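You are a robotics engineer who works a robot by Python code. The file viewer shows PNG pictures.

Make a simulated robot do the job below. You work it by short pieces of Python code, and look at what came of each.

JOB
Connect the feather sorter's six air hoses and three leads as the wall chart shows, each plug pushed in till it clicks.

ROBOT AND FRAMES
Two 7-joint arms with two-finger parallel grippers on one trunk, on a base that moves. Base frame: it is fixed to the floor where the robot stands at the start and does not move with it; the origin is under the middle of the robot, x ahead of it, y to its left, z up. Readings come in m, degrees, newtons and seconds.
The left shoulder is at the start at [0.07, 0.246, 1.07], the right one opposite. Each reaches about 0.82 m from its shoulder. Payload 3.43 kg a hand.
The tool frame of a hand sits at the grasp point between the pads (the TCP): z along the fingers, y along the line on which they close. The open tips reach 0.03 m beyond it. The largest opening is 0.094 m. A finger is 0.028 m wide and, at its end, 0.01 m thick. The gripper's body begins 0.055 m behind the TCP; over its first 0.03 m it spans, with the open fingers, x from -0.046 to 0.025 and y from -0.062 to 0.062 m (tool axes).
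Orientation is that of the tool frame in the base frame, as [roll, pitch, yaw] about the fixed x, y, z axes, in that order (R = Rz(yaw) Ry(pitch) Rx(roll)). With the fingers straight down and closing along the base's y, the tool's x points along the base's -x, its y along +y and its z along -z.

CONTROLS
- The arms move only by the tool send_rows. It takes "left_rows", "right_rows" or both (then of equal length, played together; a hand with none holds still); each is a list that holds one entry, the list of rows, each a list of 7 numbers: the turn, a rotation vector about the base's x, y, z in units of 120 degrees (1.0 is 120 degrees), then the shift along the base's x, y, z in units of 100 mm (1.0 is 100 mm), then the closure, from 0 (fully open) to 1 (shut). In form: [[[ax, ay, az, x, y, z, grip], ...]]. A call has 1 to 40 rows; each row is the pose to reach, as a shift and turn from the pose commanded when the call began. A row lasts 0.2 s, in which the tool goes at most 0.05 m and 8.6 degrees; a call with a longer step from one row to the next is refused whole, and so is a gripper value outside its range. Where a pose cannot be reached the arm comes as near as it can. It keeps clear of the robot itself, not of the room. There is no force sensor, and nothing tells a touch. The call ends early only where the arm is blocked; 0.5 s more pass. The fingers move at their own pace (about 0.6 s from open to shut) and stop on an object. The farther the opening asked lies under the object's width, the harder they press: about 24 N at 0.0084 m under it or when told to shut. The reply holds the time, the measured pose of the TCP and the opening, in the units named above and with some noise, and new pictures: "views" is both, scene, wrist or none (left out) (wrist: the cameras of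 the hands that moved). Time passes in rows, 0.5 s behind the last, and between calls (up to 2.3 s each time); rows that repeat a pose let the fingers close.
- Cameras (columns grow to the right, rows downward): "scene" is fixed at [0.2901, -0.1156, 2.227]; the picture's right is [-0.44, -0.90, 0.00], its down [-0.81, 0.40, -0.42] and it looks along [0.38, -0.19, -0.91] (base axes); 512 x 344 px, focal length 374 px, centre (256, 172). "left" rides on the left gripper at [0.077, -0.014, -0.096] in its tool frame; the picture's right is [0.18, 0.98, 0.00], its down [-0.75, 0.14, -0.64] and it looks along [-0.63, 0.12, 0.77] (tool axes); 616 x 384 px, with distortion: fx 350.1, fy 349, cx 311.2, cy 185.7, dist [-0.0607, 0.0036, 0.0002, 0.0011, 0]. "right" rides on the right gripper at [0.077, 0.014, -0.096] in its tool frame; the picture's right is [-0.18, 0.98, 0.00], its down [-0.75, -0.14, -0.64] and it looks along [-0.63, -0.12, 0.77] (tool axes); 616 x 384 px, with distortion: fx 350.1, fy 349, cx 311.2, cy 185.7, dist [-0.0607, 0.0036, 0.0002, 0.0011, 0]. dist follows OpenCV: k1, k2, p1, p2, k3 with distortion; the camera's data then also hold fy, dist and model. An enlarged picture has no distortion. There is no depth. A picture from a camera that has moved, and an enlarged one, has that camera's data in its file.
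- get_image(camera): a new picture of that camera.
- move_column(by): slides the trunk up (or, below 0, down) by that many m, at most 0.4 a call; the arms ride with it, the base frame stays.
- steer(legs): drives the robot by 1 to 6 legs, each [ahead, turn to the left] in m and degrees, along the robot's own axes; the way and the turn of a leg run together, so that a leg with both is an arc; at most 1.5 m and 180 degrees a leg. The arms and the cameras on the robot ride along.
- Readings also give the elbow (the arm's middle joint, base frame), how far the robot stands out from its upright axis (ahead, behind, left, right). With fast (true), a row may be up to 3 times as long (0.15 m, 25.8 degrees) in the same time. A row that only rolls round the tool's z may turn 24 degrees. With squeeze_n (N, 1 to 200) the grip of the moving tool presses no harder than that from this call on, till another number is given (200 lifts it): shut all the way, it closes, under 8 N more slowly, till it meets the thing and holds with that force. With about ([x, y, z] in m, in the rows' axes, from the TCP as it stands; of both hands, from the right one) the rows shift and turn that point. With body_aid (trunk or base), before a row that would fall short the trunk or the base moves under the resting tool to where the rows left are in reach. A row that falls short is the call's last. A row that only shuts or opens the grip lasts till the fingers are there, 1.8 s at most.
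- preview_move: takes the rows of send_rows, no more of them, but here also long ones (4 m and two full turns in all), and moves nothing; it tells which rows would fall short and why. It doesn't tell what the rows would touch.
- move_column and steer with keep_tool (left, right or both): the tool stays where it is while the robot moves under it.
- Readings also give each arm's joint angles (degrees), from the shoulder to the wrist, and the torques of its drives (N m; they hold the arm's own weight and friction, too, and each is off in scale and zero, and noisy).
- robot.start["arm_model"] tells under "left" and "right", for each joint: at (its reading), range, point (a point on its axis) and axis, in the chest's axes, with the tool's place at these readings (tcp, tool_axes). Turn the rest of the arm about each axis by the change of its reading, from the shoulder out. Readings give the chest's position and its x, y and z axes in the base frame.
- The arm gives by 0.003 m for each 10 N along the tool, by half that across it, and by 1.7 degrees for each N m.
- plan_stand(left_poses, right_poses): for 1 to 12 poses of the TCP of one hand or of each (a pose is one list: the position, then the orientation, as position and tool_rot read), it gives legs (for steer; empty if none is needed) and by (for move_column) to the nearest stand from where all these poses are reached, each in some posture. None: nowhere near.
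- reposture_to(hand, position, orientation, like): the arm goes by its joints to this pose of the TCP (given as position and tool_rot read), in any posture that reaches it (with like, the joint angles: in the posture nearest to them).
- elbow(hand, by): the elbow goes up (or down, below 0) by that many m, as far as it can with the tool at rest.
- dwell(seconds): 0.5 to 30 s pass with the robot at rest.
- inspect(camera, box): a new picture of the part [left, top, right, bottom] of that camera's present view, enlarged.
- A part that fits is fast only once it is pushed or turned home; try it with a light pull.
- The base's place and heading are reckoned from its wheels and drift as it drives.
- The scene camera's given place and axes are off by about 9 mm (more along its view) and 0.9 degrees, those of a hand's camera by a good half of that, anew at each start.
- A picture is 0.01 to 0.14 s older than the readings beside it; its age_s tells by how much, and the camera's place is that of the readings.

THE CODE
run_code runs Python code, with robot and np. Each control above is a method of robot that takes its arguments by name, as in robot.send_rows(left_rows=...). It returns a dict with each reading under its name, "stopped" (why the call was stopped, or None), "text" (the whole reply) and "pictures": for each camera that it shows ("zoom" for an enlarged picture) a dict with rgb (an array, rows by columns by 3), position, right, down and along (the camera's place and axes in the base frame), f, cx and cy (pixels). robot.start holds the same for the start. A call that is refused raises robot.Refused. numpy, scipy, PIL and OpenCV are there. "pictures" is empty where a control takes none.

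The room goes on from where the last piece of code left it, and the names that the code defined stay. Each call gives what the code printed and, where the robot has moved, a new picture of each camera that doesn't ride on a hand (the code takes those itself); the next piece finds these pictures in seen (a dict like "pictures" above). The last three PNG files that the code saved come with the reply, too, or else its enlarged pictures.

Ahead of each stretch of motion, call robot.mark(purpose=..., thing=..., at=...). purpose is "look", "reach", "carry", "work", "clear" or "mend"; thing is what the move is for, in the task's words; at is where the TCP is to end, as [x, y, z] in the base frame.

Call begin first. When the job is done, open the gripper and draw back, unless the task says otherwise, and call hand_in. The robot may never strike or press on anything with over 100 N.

Request:
begin()

```text
The code runs in /workdir/runs/start0.
t: 0.0
left_position: [0.5257, 0.0518, 1.2503]
left_tool_rot: [-180.0, 0.1, -179.9]
left_grip_width: 0.094
left_joint angles: [142.9, -8.8, 36.8, 30.6, 44.5, -149.4, 89.4]
left_joint torques: [14.41, 4.62, 2.19, -5.42, -0.21, -0.05, -0.07]
left_elbow: [0.2597, 0.1844, 1.2813]
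right_position: [0.389, -0.2639, 1.1831]
right_tool_rot: [179.9, 0.1, -179.9]
right_grip_width: 0.0943
right_joint angles: [169.6, 48.3, 44.5, 101.7, 5.6, -131.2, 86.6]
right_joint torques: [9.02, -5.48, 5.92, -4.26, 0.03, 0.16, 0.06]
right_elbow: [0.1267, -0.4513, 1.2704]
trunk travel left (down, up): [-0.65, 0.19]
robot x, y, heading: [-0.0008, 0.0041, 0.3]
stands out: [0.573, 0.272, 0.309, 0.529]
chest position: [0.0007, 0.0, 1.0698]
chest axes: [[1.0, 0.0, -0.0001], [0.0, 1.0, 0.0001], [0.0001, -0.0001, 1.0]]
at 0 s; pictures: scene
```

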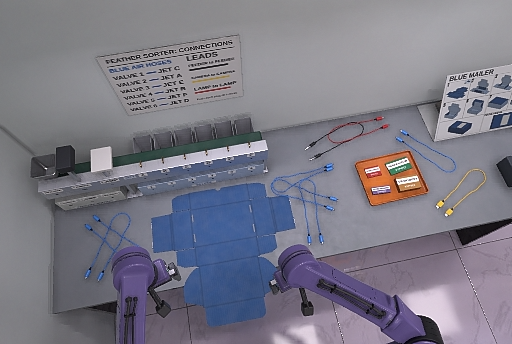

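```python
import numpy as np, json
from PIL import Image
print(robot.start.keys())
for k,v in robot.start.items():
    if k not in('pictures',): print(k, v)
p=robot.start['pictures']['scene']
print({k:v for k,v in p.items() if k!='rgb'})
r=robot.inspect(camera='scene',box=[90,25,260,125])
print(r['text'])
r=robot.inspect(camera='scene',box=[25,110,195,230])
r=robot.inspect(camera='scene',box=[120,110,290,230])
```

```text
dict_keys(['stopped', 'text', 't', 'left_position', 'left_tool_rot', 'left_grip_width', 'left_joint angles', 'left_joint torques', 'left_elbow', 'right_position', 'right_tool_rot', 'right_grip_width', 'right_joint angles', 'right_joint torques', 'right_elbow', 'trunk travel left (down, up)', 'robot x, y, heading', 'stands out', 'chest position', 'chest axes', 'pictures', 'arm_model'])
stopped None
text t: 0.0
left_position: [0.5257, 0.0518, 1.2503]
left_tool_rot: [-180.0, 0.1, -179.9]
left_grip_width: 0.094
left_joint angles: [142.9, -8.8, 36.8, 30.6, 44.5, -149.4, 89.4]
left_joint torques: [14.41, 4.62, 2.19, -5.42, -0.21, -0.05, -0.07]
left_elbow: [0.2597, 0.1844, 1.2813]
right_position: [0.389, -0.2639, 1.1831]
right_tool_rot: [179.9, 0.1, -179.9]
right_grip_width: 0.0943
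right_joint angles: [169.6, 48.3, 44.5, 101.7, 5.6, -131.2, 86.6]
right_joint torques: [9.02, -5.48, 5.92, -4.26, 0.03, 0.16, 0.06]
right_elbow: [0.1267, -0.4513, 1.2704]
trunk travel left (down, up): [-0.65, 0.19]
robot x, y, heading: [-0.0008, 0.0041, 0.3]
stands out: [0.573, 0.272, 0.309, 0.529]
chest position: [0.0007, 0.0, 1.0698]
chest axes: [[1.0, 0.0, -0.0001], [0.0, 1.0, 0.0001], [0.0001, -0.0001, 1.0]]
t 0.0
left_position [0.5257, 0.0518, 1.2503]
left_tool_rot [-180.0, 0.1, -179.9]
left_grip_width 0.094
left_joint angles [142.9, -8.8, 36.8, 30.6, 44.5, -149.4, 89.4]
left_joint torques [14.41, 4.62, 2.19, -5.42, -0.21, -0.05, -0.07]
left_elbow [0.2597, 0.1844, 1.2813]
right_position [0.389, -0.2639, 1.1831]
right_tool_rot [179.9, 0.1, -179.9]
right_grip_width 0.0943
right_joint angles [169.6, 48.3, 44.5, 101.7, 5.6, -131.2, 86.6]
right_joint torques [9.02, -5.48, 5.92, -4.26, 0.03, 0.16, 0.06]
right_elbow [0.1267, -0.4513, 1.2704]
trunk travel left (down, up) [-0.65, 0.19]
robot x, y, heading [-0.0008, 0.0041, 0.3]
stands out [0.573, 0.272, 0.309, 0.529]
chest position [0.0007, 0.0, 1.0698]
chest axes [[1.0, 0.0, -0.0001], [0.0, 1.0, 0.0001], [0.0001, -0.0001, 1.0]]
arm_model {'left': {'at': [142.92, -8.76, 36.84, 30.58, 44.52, -149.35, 89.36], 'range': [[-66.0, 170.0], [-23.0, 147.0], [-147.0, 147.0], [2.0, 144.0], [-164.0, 164.0], [-164.0, 164.0], [-172.0, 172.0]], 'point': [[0.0699, 0.1772, 0.0001], [0.0699, 0.2464, 0.0], [0.1216, 0.2332, 0.0685], [0.2597, 0.1848, 0.2119], [0.3405, 0.1513, 0.2804], [0.5246, 0.0529, 0.3705], [0.5247, 0.0529, 0.3155]], 'axis': [[0.0, -1.0, 0.0001], [-0.7978, 0.0001, 0.6029], [-0.5958, 0.1522, -0.7885], [0.5519, 0.7909, -0.2643], [-0.8098, 0.4326, -0.3964], [-0.8667, -0.0091, 0.4988], [-0.0016, 0.0003, 1.0]], 'slides': [False, False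, False, False, False, False, False], 'tcp': [0.5249, 0.0529, 0.1805], 'tool_axes': [[-1.0, 0.0005, -0.0016], [0.0005, 1.0, -0.0003], [0.0016, -0.0003, -1.0]]}, 'right': {'at': [169.6, 48.31, 44.52, 101.74, 5.64, -131.18, 86.57], 'range': [[-66.0, 170.0], [-23.0, 147.0], [-147.0, 147.0], [2.0, 144.0], [-164.0, 164.0], [-164.0, 164.0], [-172.0, 172.0]], 'point': [[0.0699, -0.1769, 0.0001], [0.0699, -0.2461, 0.0001], [0.0803, -0.311, 0.0569], [0.1282, -0.4485, 0.201], [0.2173, -0.4022, 0.2486], [0.3889, -0.2638, 0.3043], [0.389, -0.2638, 0.2493]], 'axis': [[0.0, -1.0, 0.0001], [0.9836, 0.0, -0.1804], [0.12, -0.7467, 0.6543], [-0.5936, 0.4743, 0.6502], [0.7547, 0.6085, 0.2451], [0.8652, -0.0503, -0.4989], [0.0015, 0.0007, -1.0]], 'slides': [False, False, False, False, False, False, False], 'tcp': [0.3892, -0.2637, 0.1143], 'tool_axes': [[-1.0, -0.0013, -0.0015], [-0.0013, 1.0, 0.0007], [0.0015, 0.0007, -1.0]]}}
{'position': array([ 0.2901, -0.1156,  2.227 ]), 'right': array([-0.4436, -0.8962,  0.    ]), 'down': array([-0.8122,  0.402 , -0.4228]), 'along': array([ 0.3789, -0.1876, -0.9062]), 'f': 373.7, 'cx': 256.0, 'cy': 172.0, 'age_s': 0.13}
3.01 times; it has an f, cx and cy of its own
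at 0 s; pictures: 002_zoom.png, 003_zoom.png, 004_zoom.png
```

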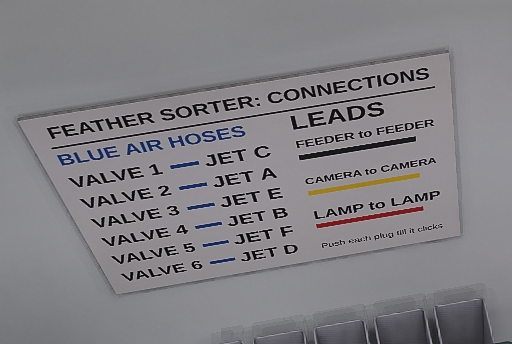

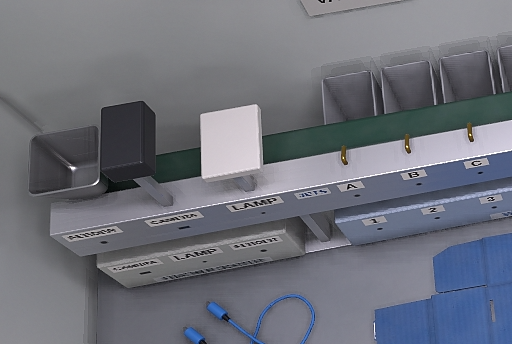

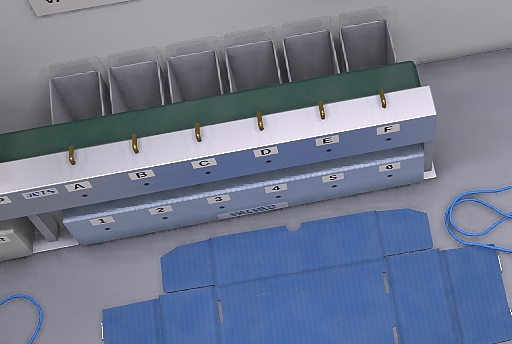

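```python
r=robot.inspect(camera='scene',box=[60,195,190,295])
r=robot.inspect(camera='scene',box=[255,150,385,255])
r=robot.inspect(camera='scene',box=[290,100,512,250])
```

```text
at 0 s; pictures: 005_zoom.png, 006_zoom.png, 007_zoom.png
```

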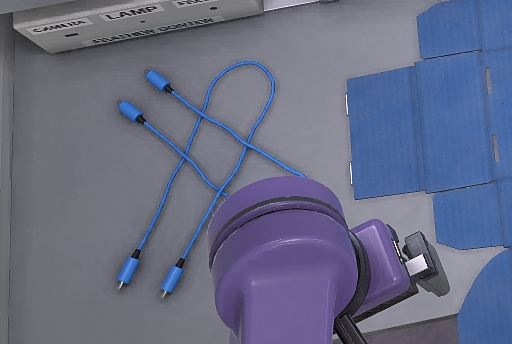

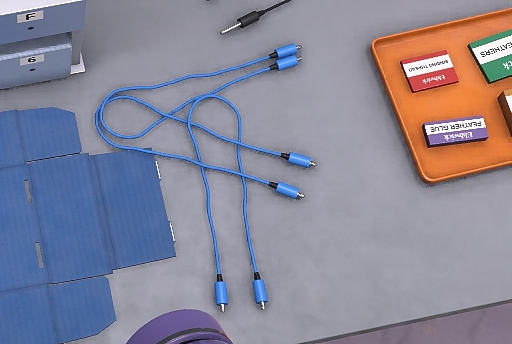

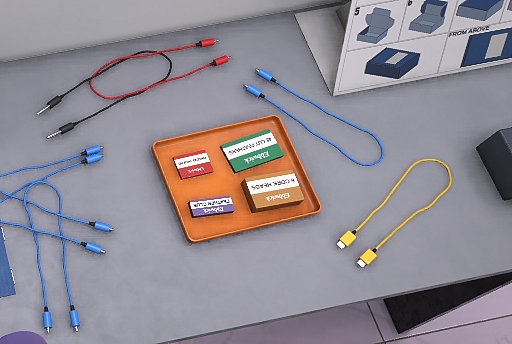

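```python
import cv2
P={}
for c in ['left','right','scene']:
    r=robot.get_image(camera=c); P[c]=r['pictures'][c]
    print(c,{k:v for k,v in P[c].items() if k!='rgb'})
    im=Image.fromarray(P[c]['rgb']); im.resize((im.width*2,im.height*2),Image.LANCZOS).save(f'{c}0.png')
```

```text
left {'position': array([0.4483, 0.0408, 1.3461]), 'right': array([-0.1845,  0.9828,  0.    ]), 'down': array([0.7518, 0.1411, 0.644 ]), 'along': array([ 0.633 ,  0.1188, -0.765 ]), 'f': 350.1, 'cx': 311.2, 'cy': 185.7, 'fy': 349.0, 'dist': array([-0.0607,  0.0036,  0.0002,  0.0011,  0.    ]), 'model': 'radial', 'age_s': 0.128}
right {'position': array([ 0.3133, -0.2512,  1.2807]), 'right': array([0.1834, 0.9831, 0.0031]), 'down': array([ 0.7528, -0.1424,  0.6426]), 'along': array([ 0.6322, -0.1155, -0.7661]), 'f': 350.1, 'cx': 311.2, 'cy': 185.7, 'fy': 349.0, 'dist': array([-0.0607,  0.0036,  0.0002,  0.0011,  0.    ]), 'model': 'radial', 'age_s': 0.135}
scene {'position': array([ 0.2901, -0.1156,  2.227 ]), 'right': array([-0.4436, -0.8962,  0.    ]), 'down': array([-0.8122,  0.402 , -0.4228]), 'along': array([ 0.3789, -0.1876, -0.9062]), 'f': 373.7, 'cx': 256.0, 'cy': 172.0, 'age_s': 0.13}
at 0 s; pictures: left0.png, right0.png, scene0.png
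```

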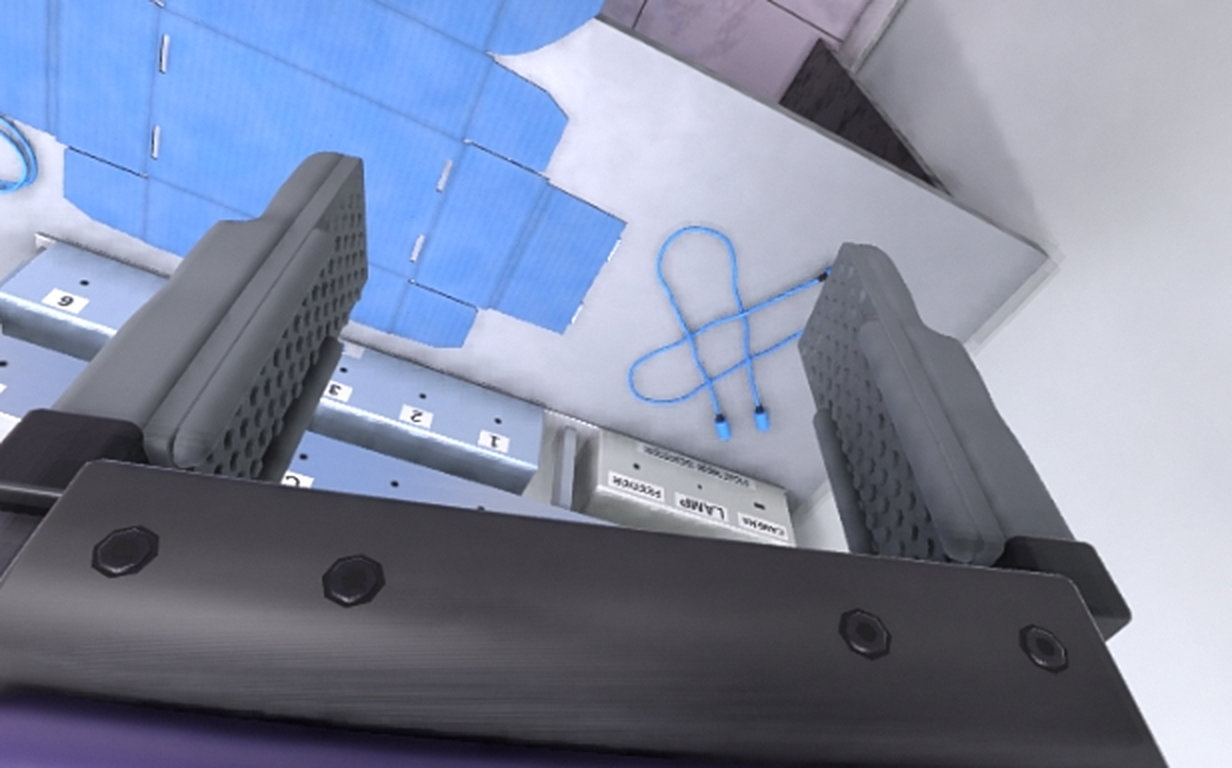

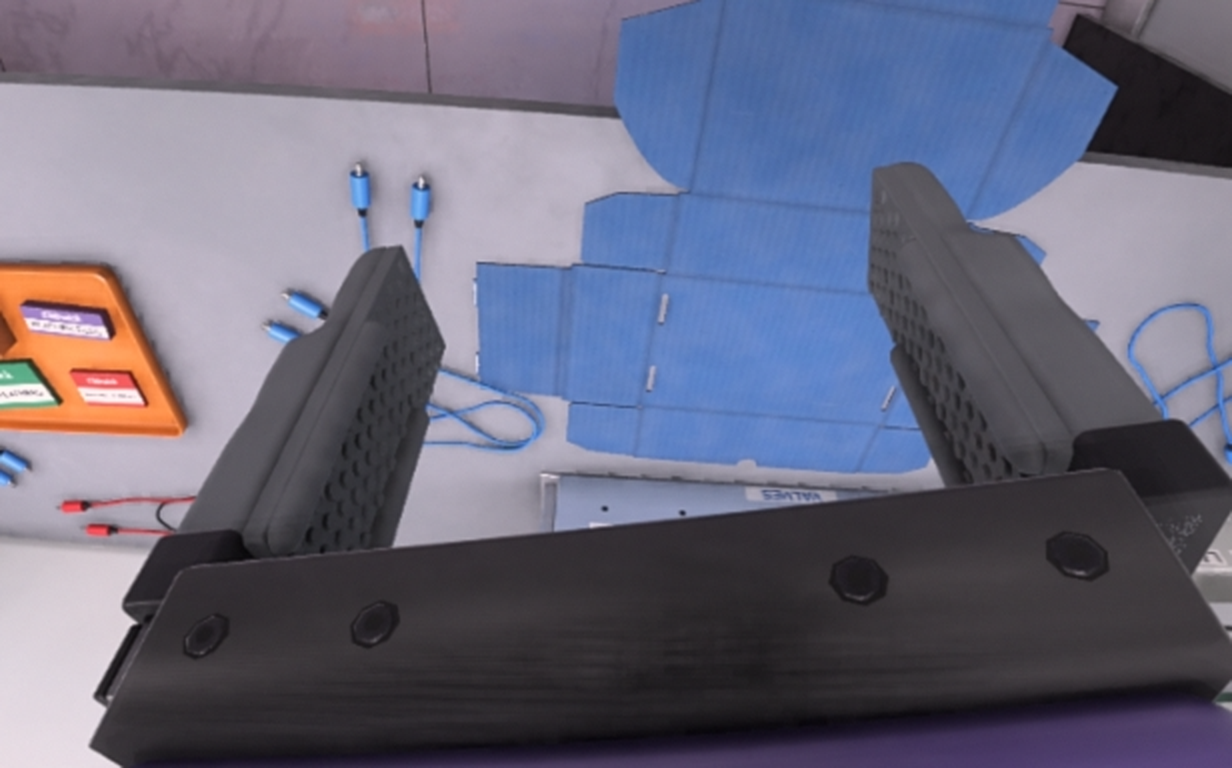

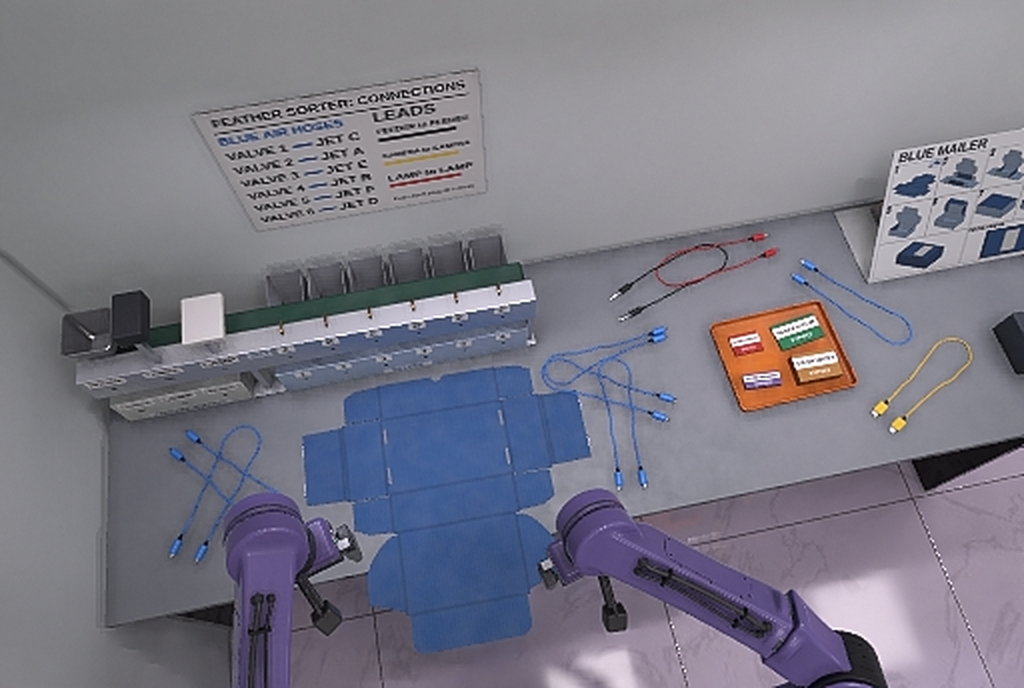

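```python
from scipy.spatial.transform import Rotation as Rot
from PIL import ImageDraw
def ray(p,u,v):
    fy=p.get('fy',p['f'])
    if p.get('dist') is not None and np.any(p.get('dist')):
        K=np.array([[p['f'],0,p['cx']],[0,fy,p['cy']],[0,0,1.]])
        x,y=cv2.undistortPoints(np.array([[[u,v]]],float),K,np.array(p['dist'],float))[0,0]
    else:
        x,y=(u-p['cx'])/p['f'],(v-p['cy'])/fy
    d=np.array(p['along'])+x*np.array(p['right'])+y*np.array(p['down'])
    return np.array(p['position'],float),d/np.linalg.norm(d)
def proj(p,X):
    d=np.array(X,float)-p['position']
    z=d@p['along'];x=d@p['right']/z;y=d@p['down']/z
    fy=p.get('fy',p['f'])
    if p.get('dist') is not None and np.any(p.get('dist')):
        k1,k2,p1,p2,k3=p['dist'];r2=x*x+y*y
        s=1+k1*r2+k2*r2*r2
        x,y=x*s+2*p1*x*y+p2*(r2+2*x*x),y*s+p1*(r2+2*y*y)+2*p2*x*y
    return np.array([p['f']*x+p['cx'],fy*y+p['cy']])
def onz(p,u,v,z):
    o,d=ray(p,u,v);return o+d*(z-o[2])/d[2]
def tri(rs):
    A=np.zeros((3,3));b=np.zeros(3)
    for o,d in rs:
        M=np.eye(3)-np.outer(d,d);A+=M;b+=M@o
    X=np.linalg.solve(A,b)
    return X,[np.linalg.norm(np.cross(X-o,d)) for o,d in rs]
np.set_printoptions(precision=4,suppress=True,linewidth=150)
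Z={}
def zoom(cam,box,name,save=True,scale=2):
    r=robot.inspect(camera=cam,box=[int(b) for b in box]); p=r['pictures']['zoom']; Z[name]=p
    if save:
        im=Image.fromarray(p['rgb']); im.resize((im.width*scale,im.height*scale),Image.LANCZOS).save(name+'.png')
    return p
p=zoom('left',[215,170,415,295],'zl1'); print({k:v for k,v in p.items() if k!='rgb'},p['rgb'].shape)
p=zoom('right',[120,60,290,170],'zr1')
p=zoom('scene',[35,160,135,227],'zs1')
```

```text
{'position': array([0.4483, 0.0408, 1.3461]), 'right': array([-0.1845,  0.9828,  0.    ]), 'down': array([0.7518, 0.1411, 0.644 ]), 'along': array([ 0.633 ,  0.1188, -0.765 ]), 'f': 1063.6, 'cx': 296.6, 'cy': 48.0, 'age_s': 0.128} (385, 616, 3)
at 0 s; pictures: zl1.png, zr1.png, zs1.png
```

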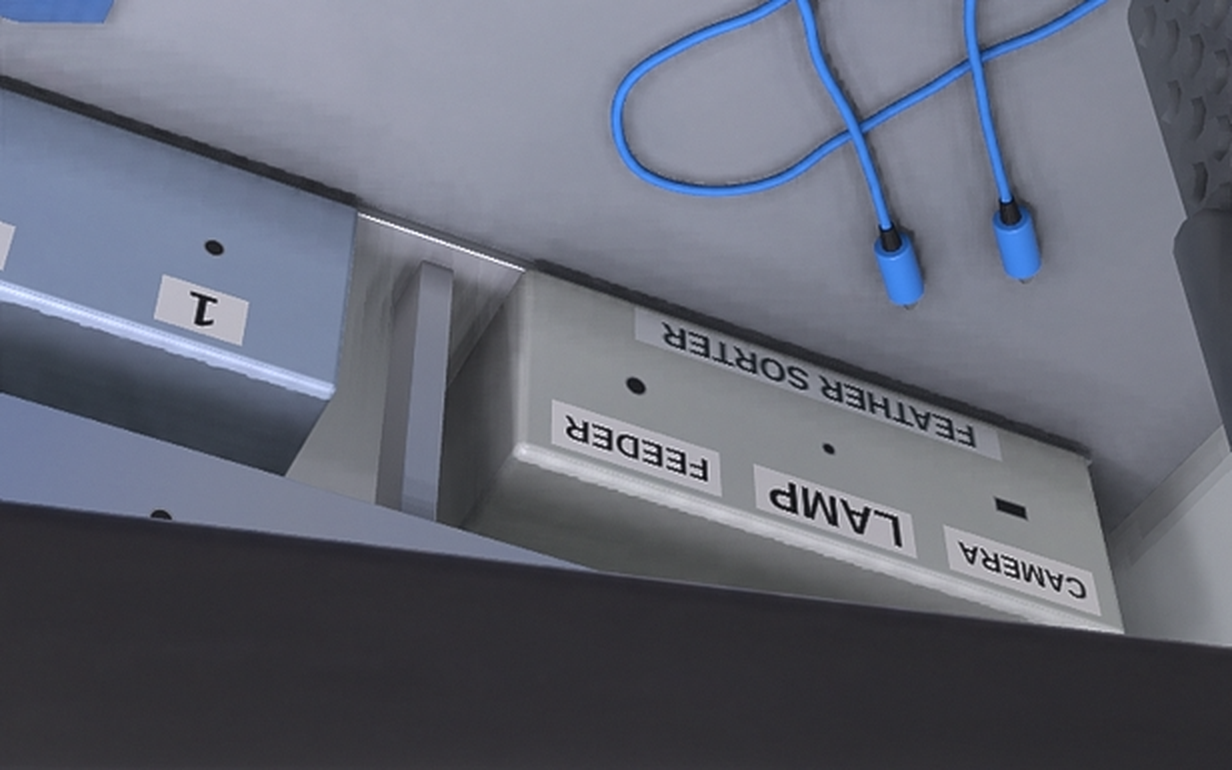

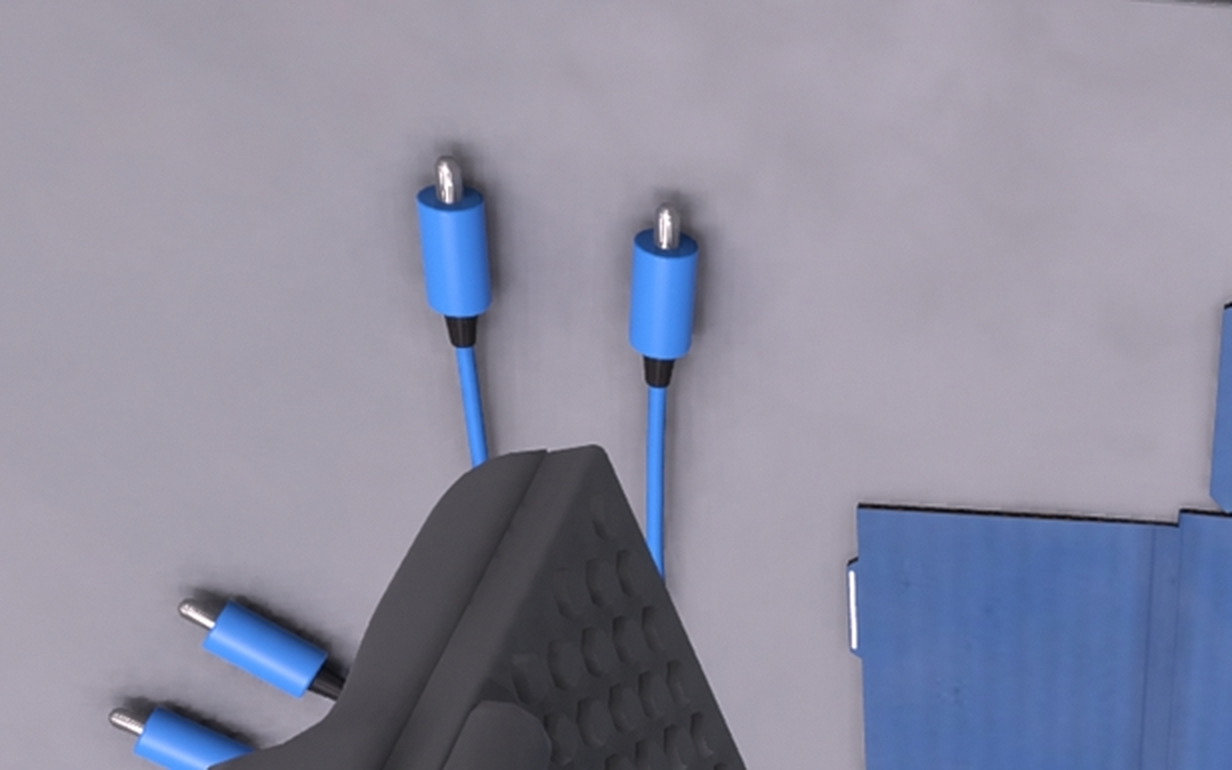

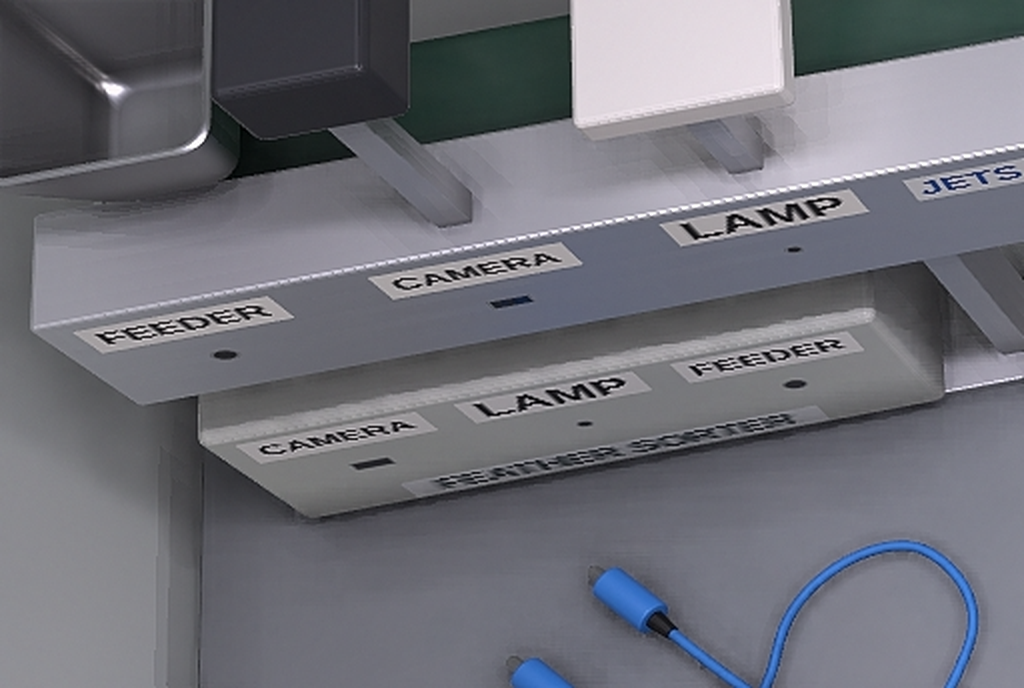

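```python
def R2(name,u,v,s=2): return ray(Z[name],(u+0.5)/s-0.5,(v+0.5)/s-0.5)
for nm,a,b in [('feederL',(635,385),(795,384)),('lampL',(828,449),(585,424)),('camL',(1011,508),(373,464)),('plugA',(899,270),(630,598))]:
    print(nm,tri([R2('zl1',*a),R2('zs1',*b)]))
p=zoom('scene',[280,185,370,245],'zs2')
p=zoom('scene',[125,150,205,204],'zs3')
p=zoom('scene',[195,135,275,189],'zs4')
```

```text
feederL (array([1.0506, 0.1686, 0.7879]), [np.float64(0.0015231265596967), np.float64(0.0015231265596966212)])
lampL (array([1.0683, 0.2488, 0.7927]), [np.float64(0.0025047810739212144), np.float64(0.00250478107392107)])
camL (array([1.0867, 0.3286, 0.796 ]), [np.float64(0.0033296465486298663), np.float64(0.0033296465486298984)])
plugA (array([1.0127, 0.2664, 0.7446]), [np.float64(0.0035298323704321226), np.float64(0.003529832370432042)])
at 0 s; pictures: zs2.png, zs3.png, zs4.png
```

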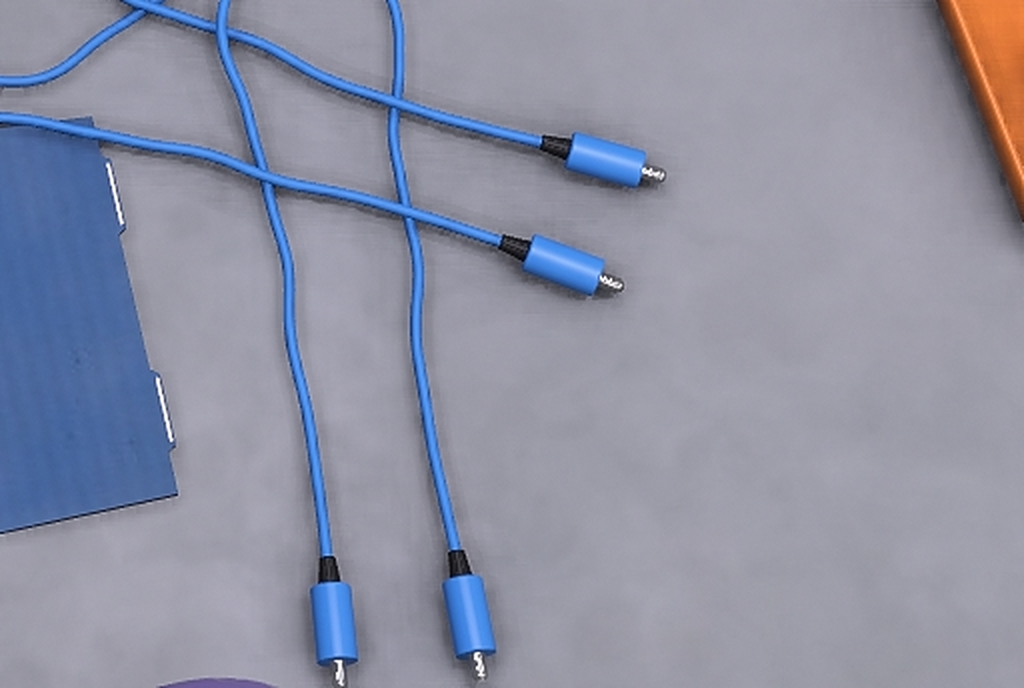

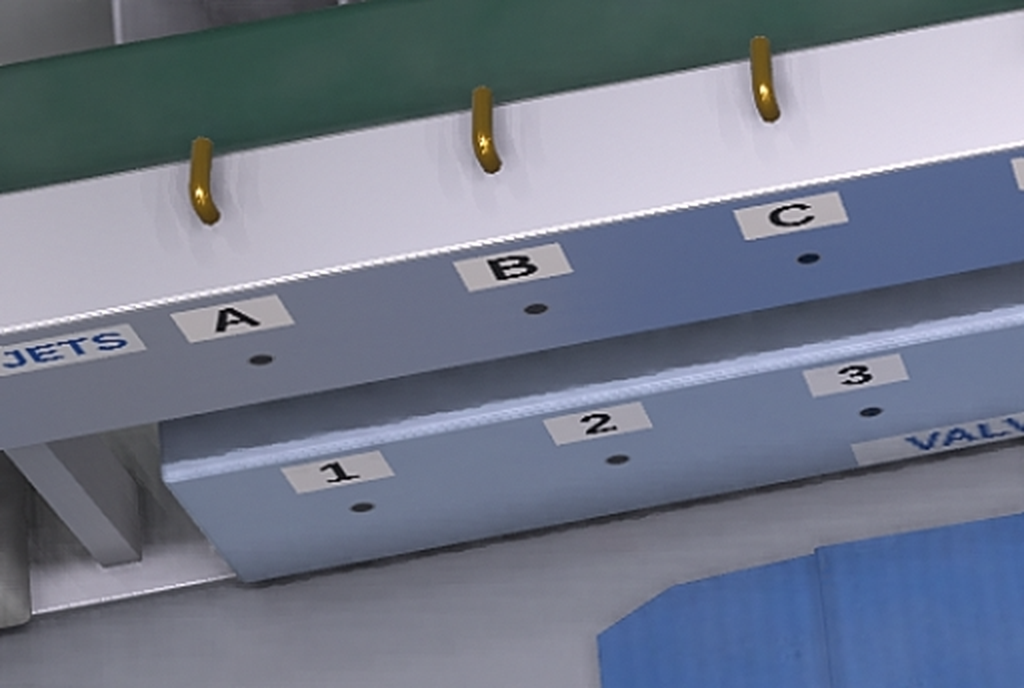

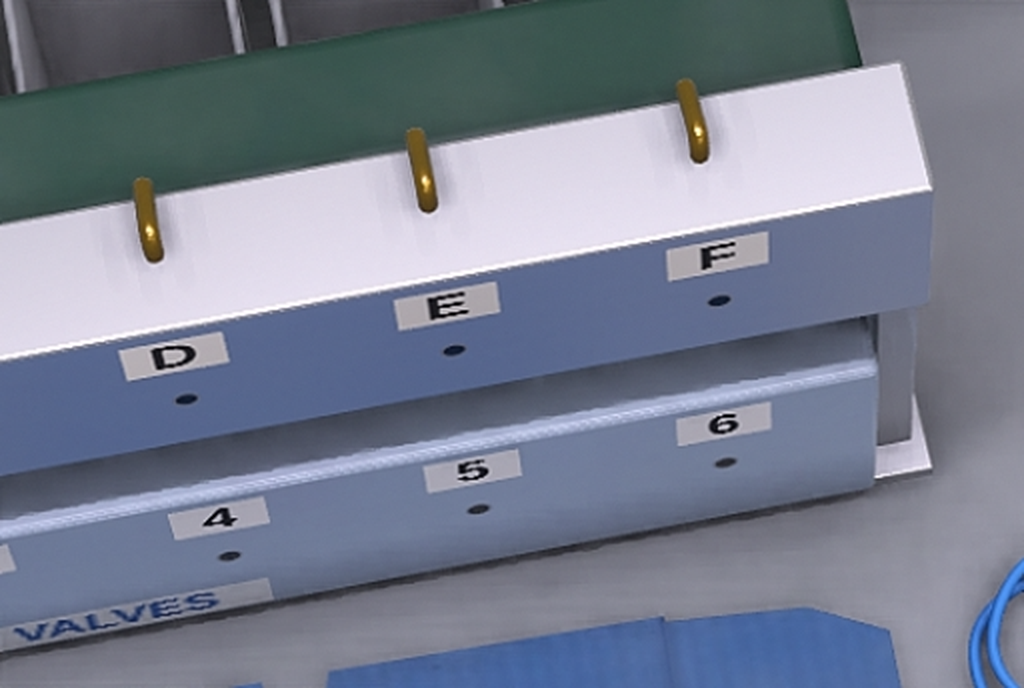

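```python
print(tri([R2('zr1',454,258),R2('zs2',470,615)]))
print(tri([R2('zr1',663,300),R2('zs2',334,622)]))
print(tri([R2('zr1',264,648),R2('zs2',564,265)]))
print(tri([R2('zr1',858,505),R2('zs2',177,494)]))
print(tri([R2('zl1',214,247),R2('zs3',362,507)]))
# mosaic of the scene camera
tiles=[]
for y0 in range(80,344,66):
    for x0 in range(0,512,100):
        x1=min(x0+112,512);y1=min(y0+75,344)
        tiles.append(zoom('scene',[x1-112,y1-75,x1,y1],f't{x0}_{y0}',save=False))
def projN(p,X):
    d=X-p['position']; z=d@p['along'];x=d@p['right']/z;y=d@p['down']/z
    fy=p.get('fy',p['f'])
    if p.get('dist') is not None and np.any(p.get('dist')):
        k1,k2,p1,p2,k3=p['dist'];r2=x*x+y*y
        s=1+k1*r2+k2*r2*r2
        x,y=x*s+2*p1*x*y+p2*(r2+2*x*x),y*s+p1*(r2+2*y*y)+2*p2*x*y
    return p['f']*x+p['cx'],fy*y+p['cy'],z
def topmap(tiles,z,xr,yr,res=0.0015):
    xs=np.arange(xr[1],xr[0],-res);ys=np.arange(yr[1],yr[0],-res)
    X=np.stack(list(np.meshgrid(xs,ys,indexing='ij'))+[np.full((len(xs),len(ys)),z)],-1)
    out=np.zeros(X.shape,np.uint8)
    for p in tiles:
        u,v,zz=projN(p,X);h,w=p['rgb'].shape[:2]
        m=(u>1)&(v>1)&(u<w-2)&(v<h-2)&(zz>0)
        im=cv2.remap(p['rgb'],u.astype(np.float32),v.astype(np.float32),cv2.INTER_LINEAR)
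        out[m]=im[m]
    im=Image.fromarray(out);d=ImageDraw.Draw(im)
    for x in np.arange(np.ceil(xr[0]*10)/10,xr[1],0.1):
        d.line([(0,(xr[1]-x)/res),(12,(xr[1]-x)/res)],fill='yellow');d.text((14,(xr[1]-x)/res-5),f'{x:.1f}',fill='yellow')
        for y in np.arange(np.ceil(yr[0]*10)/10,yr[1],0.1):
            a,b=(yr[1]-y)/res,(xr[1]-x)/res
            d.ellipse([a-1,b-1,a+1,b+1],fill='yellow')
    for y in np.arange(np.ceil(yr[0]*10)/10,yr[1],0.1):
        d.text(((yr[1]-y)/res-8,2),f'{y:.1f}',fill='yellow')
    return im
topmap(tiles,0.735,(0.0,1.4),(-1.7,0.7),0.0016).save('top.png')
```

```text
(array([ 0.5361, -0.5346,  0.7025]), [np.float64(0.004997312930056381), np.float64(0.004997312930056321)])
(array([ 0.5548, -0.485 ,  0.7086]), [np.float64(0.006828366426834742), np.float64(0.006828366426834514)])
(array([ 0.6329, -0.6307,  0.7178]), [np.float64(0.004151295753555407), np.float64(0.004151295753555084)])
(array([ 0.6192, -0.4529,  0.7187]), [np.float64(0.008243342027130902), np.float64(0.008243342027130937)])
(array([1.0095, 0.0052, 0.7851]), [np.float64(0.0008116157567363944), np.float64(0.0008116157567363969)])
at 0 s; pictures: top.png
```

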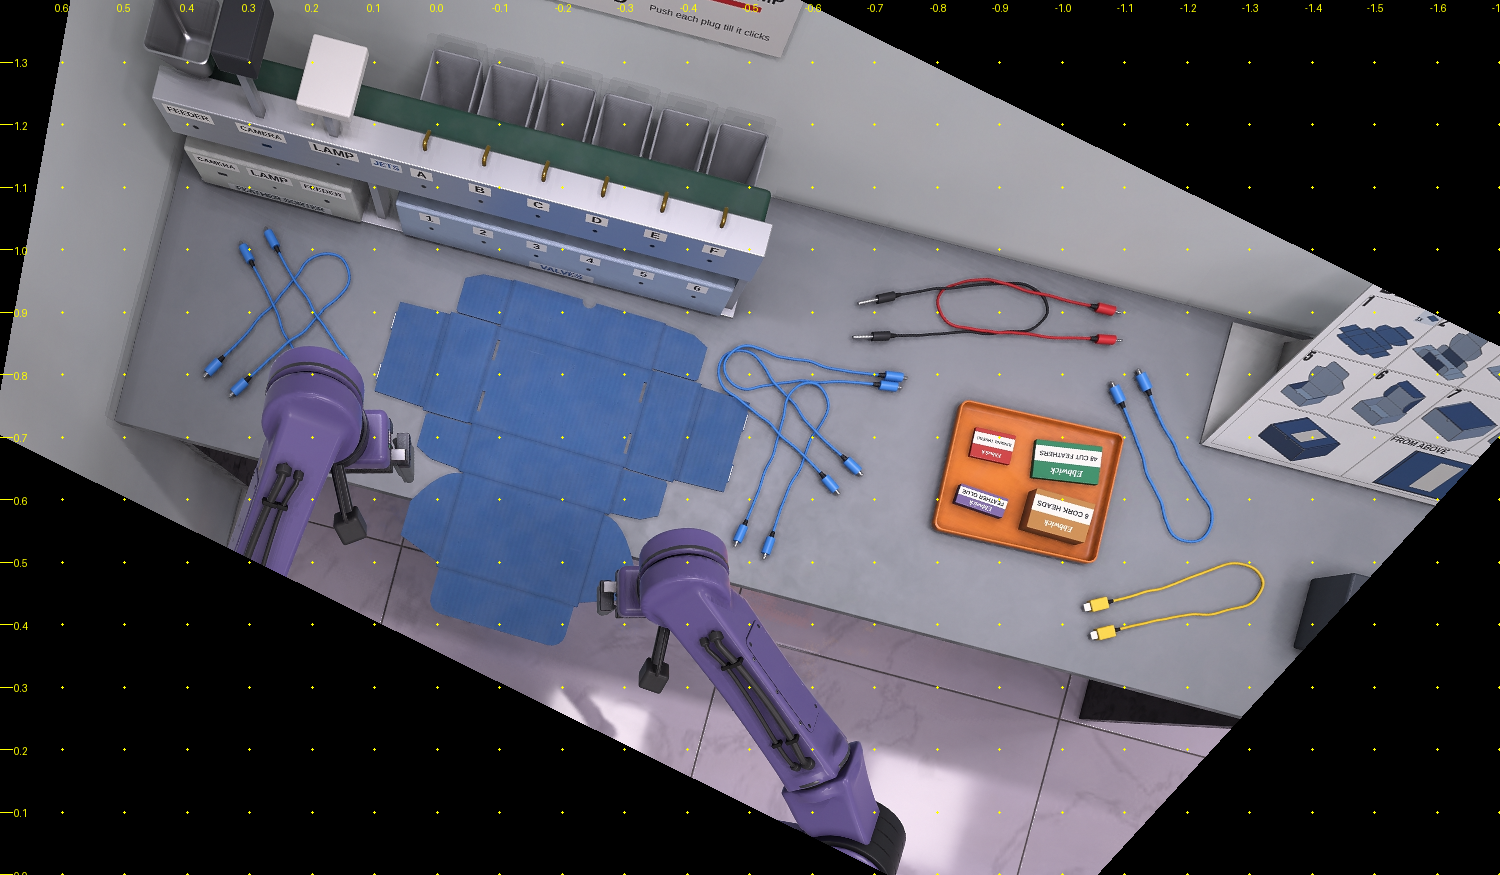

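```python
for i in range(3):
    r=robot.get_image(camera='right'); p=r['pictures']['right']
    print(r.keys(), p['position'],p['along'],p['age_s'])
print(r['text'])
for nm,pts,c,yy in [('L-',[(362,158),(368,275),(340,335),(325,228),(205,470)],'left',-0.047),('L+',[(843,243),(800,340),(820,410),(865,320),(950,555)],'left',0.047)]:
    cam=dict(position=np.array([0.077,-0.014,-0.096]),f=350.1,fy=349,cx=311.2,cy=185.7,dist=np.array([-0.0607,0.0036,0.0002,0.0011,0]))
    Rt=Rot.from_euler('xyz',robot.start['left_tool_rot'],degrees=True).as_matrix()
    for k in('right','down','along'): cam[k]=Rt.T@P['left'][k]
    print(cam)
    for u,v in pts:
        o,d=ray(cam,u/2,v/2); print(nm,(u,v),o+d*(yy-o[1])/d[1])
p=zoom('scene',[262,155,345,211],'zs5')
p=zoom('scene',[300,110,400,177],'zs6')
p=zoom('scene',[425,165,495,222],'zs7')
```

```text
dict_keys(['stopped', 'text', 'taken', 'pictures']) [ 0.3133 -0.2512  1.2807] [ 0.6322 -0.1155 -0.7661] 0.135
dict_keys(['stopped', 'text', 'taken', 'pictures']) [ 0.3133 -0.2512  1.2807] [ 0.6322 -0.1155 -0.7661] 0.135
dict_keys(['stopped', 'text', 'taken', 'pictures']) [ 0.3133 -0.2512  1.2807] [ 0.6322 -0.1155 -0.7661] 0.135
taken
{'position': array([ 0.077, -0.014, -0.096]), 'f': 350.1, 'fy': 349, 'cx': 311.2, 'cy': 185.7, 'dist': array([-0.0607,  0.0036,  0.0002,  0.0011,  0.    ]), 'right': array([ 0.1828,  0.9831, -0.0003]), 'down': array([-0.7532,  0.1398, -0.6427]), 'along': array([-0.6319,  0.1177,  0.7661])}
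L- (362, 158) [ 0.0251 -0.047   0.0112]
L- (368, 275) [ 0.0024 -0.047   0.0115]
L- (340, 335) [ 0.0013 -0.047  -0.0052]
L- (325, 228) [ 0.0226 -0.047  -0.0075]
L- (205, 470) [ 0.0163 -0.047  -0.0481]
{'position': array([ 0.077, -0.014, -0.096]), 'f': 350.1, 'fy': 349, 'cx': 311.2, 'cy': 185.7, 'dist': array([-0.0607,  0.0036,  0.0002,  0.0011,  0.    ]), 'right': array([ 0.1828,  0.9831, -0.0003]), 'down': array([-0.7532,  0.1398, -0.6427]), 'along': array([-0.6319,  0.1177,  0.7661])}
L+ (843, 243) [0.0114 0.047  0.0377]
L+ (800, 340) [-0.016   0.047   0.0381]
L+ (820, 410) [-0.0169  0.047   0.0143]
L+ (865, 320) [0.0076 0.047  0.0143]
L+ (950, 555) [ 0.0039  0.047  -0.0378]
at 0 s; pictures: zs5.png, zs6.png, zs7.png
```

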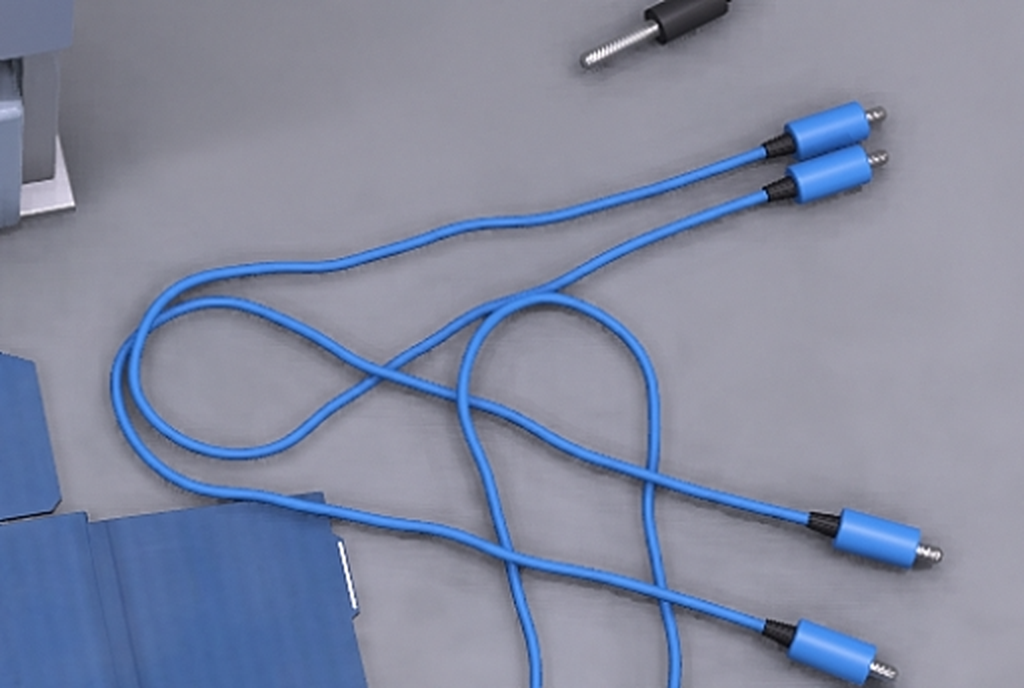

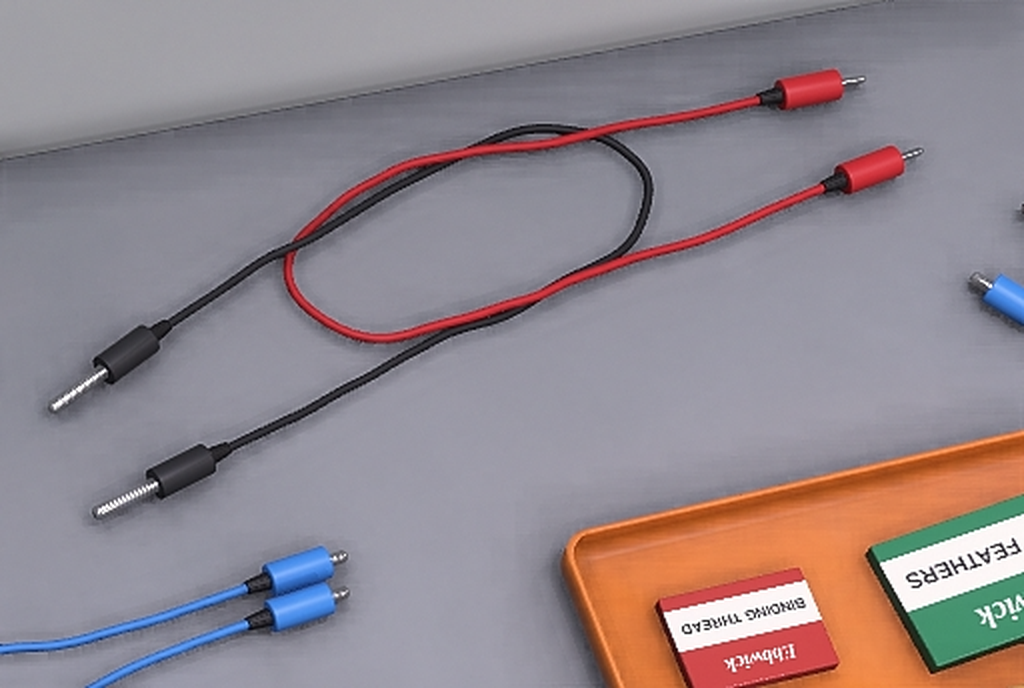

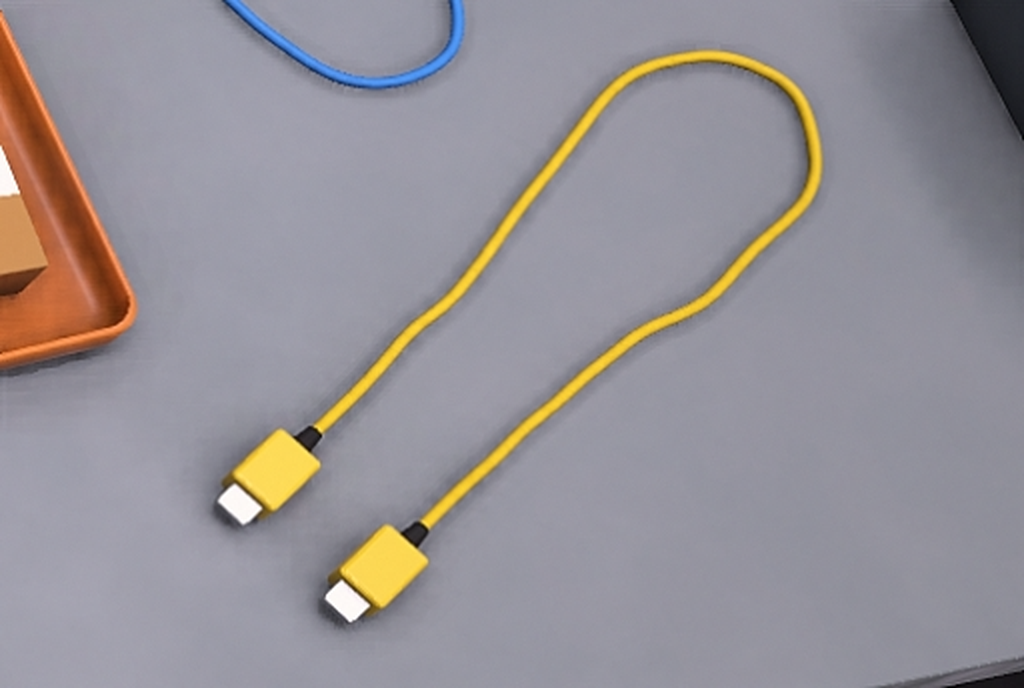

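```python
def zoomc(cam,c,w,name,save=False,scale=2):
    W,H=(512,344) if cam=='scene' else (616,384)
    h=w*H/W
    x0=int(round(min(max(c[0]-w/2,0),W-w)));y0=int(round(min(max(c[1]-h/2,0),H-h-1)))
    return zoom(cam,[x0,y0,x0+w,y0+int(round(h))],name,save=save,scale=scale)
a=zoomc('left',(165,130),200,'fl1');b=zoomc('left',(435,170),200,'fl2');c=zoomc('right',(190,170),200,'fr1');d=zoomc('right',(455,130),200,'fr2')
for n in ['fl1','fl2','fr1','fr2']: print(Z[n]['rgb'].shape)
def gam(a,g=0.6): return (255*(a/255.)**g).astype(np.uint8)
Image.fromarray(gam(np.vstack([np.hstack([a['rgb'][:384],b['rgb'][:384]]),np.hstack([c['rgb'][:384],d['rgb'][:384]])]))).save('fing.png')
```

```text
(385, 616, 3)
(385, 616, 3)
(385, 616, 3)
(385, 616, 3)
at 0 s; pictures: fing.png
```

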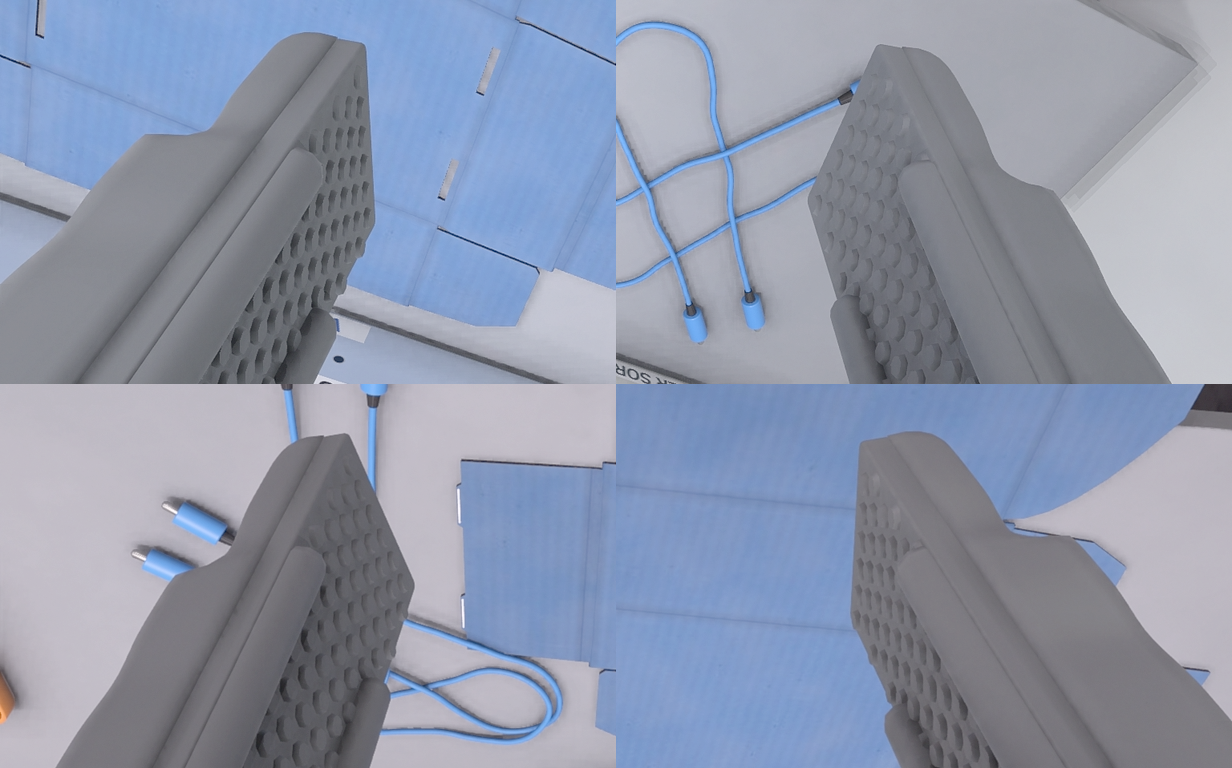

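```python
def nominal(side):
    s=-1 if side=='left' else 1
    al=np.array([-0.6319,-s*0.1177,0.7661]);al/=np.linalg.norm(al)
    rt=np.array([-s*0.1830,0.9831,0.]);rt-=al*(al@rt);rt/=np.linalg.norm(rt)
    dn=np.cross(al,rt)
    return np.array([0.077,s*0.014,-0.096]),np.stack([rt,dn,al],1)
for side in('left','right'):
    Rt=Rot.from_euler('xyz',robot.start[side+'_tool_rot'],degrees=True).as_matrix()
    print(side,[Rt.T@P[side][k] for k in('right','down','along')],Rt.T@(P[side]['position']-robot.start[side+'_position']))
    print(nominal(side))
def camray(p,u,v):
    o,d=ray(p,u,v); return np.array([d@p['right'],d@p['down'],d@p['along']])
FT={'left':[('fl1',(365,43),(1,-1)),('fl1',(375,222),(-1,-1)),('fl2',(876-616,44),(1,1)),('fl2',(807-616,201),(-1,1))],
    'right':[('fr1',(347,433-384),(1,-1)),('fr1',(415,587-384),(-1,-1)),('fr2',(860-616,444-384),(1,1)),('fr2',(850-616,616-384),(-1,1))]}
for side in FT:
    c,Rc=nominal(side)
    for n,(u,v),(sx,sy) in FT[side]:
        d=Rc@camray(Z[n],u,v);print(side,sx,sy,c+d*(sy*0.047-c[1])/d[1])
```

```text
left [array([ 0.1828,  0.9831, -0.0003]), array([-0.7532,  0.1398, -0.6427]), array([-0.6319,  0.1177,  0.7661])] [ 0.0773 -0.0109 -0.0959]
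(array([ 0.077, -0.014, -0.096]), array([[ 0.183 , -0.7531, -0.6319],
       [ 0.9831,  0.1402,  0.1177],
       [-0.0001, -0.6427,  0.7661]]))
right [array([-0.1851,  0.9828, -0.0011]), array([-0.7537, -0.1426, -0.6415]), array([-0.6307, -0.1179,  0.767 ])] [ 0.0755  0.013  -0.0977]
(array([ 0.077,  0.014, -0.096]), array([[-0.183 , -0.7531, -0.6319],
       [ 0.9831, -0.1402, -0.1177],
       [ 0.0001, -0.6427,  0.7661]]))
left 1 -1 [ 0.0251 -0.047   0.0115]
left -1 -1 [ 0.002  -0.047   0.0113]
left 1 1 [0.0114 0.047  0.0383]
left -1 1 [-0.0179  0.047   0.0383]
right 1 -1 [ 0.0114 -0.047   0.037 ]
right -1 -1 [-0.0173 -0.047   0.0369]
right 1 1 [0.0205 0.047  0.0169]
right -1 1 [-0.0037  0.047   0.0176]
at 0 s; pictures: none, as the robot has not moved
```

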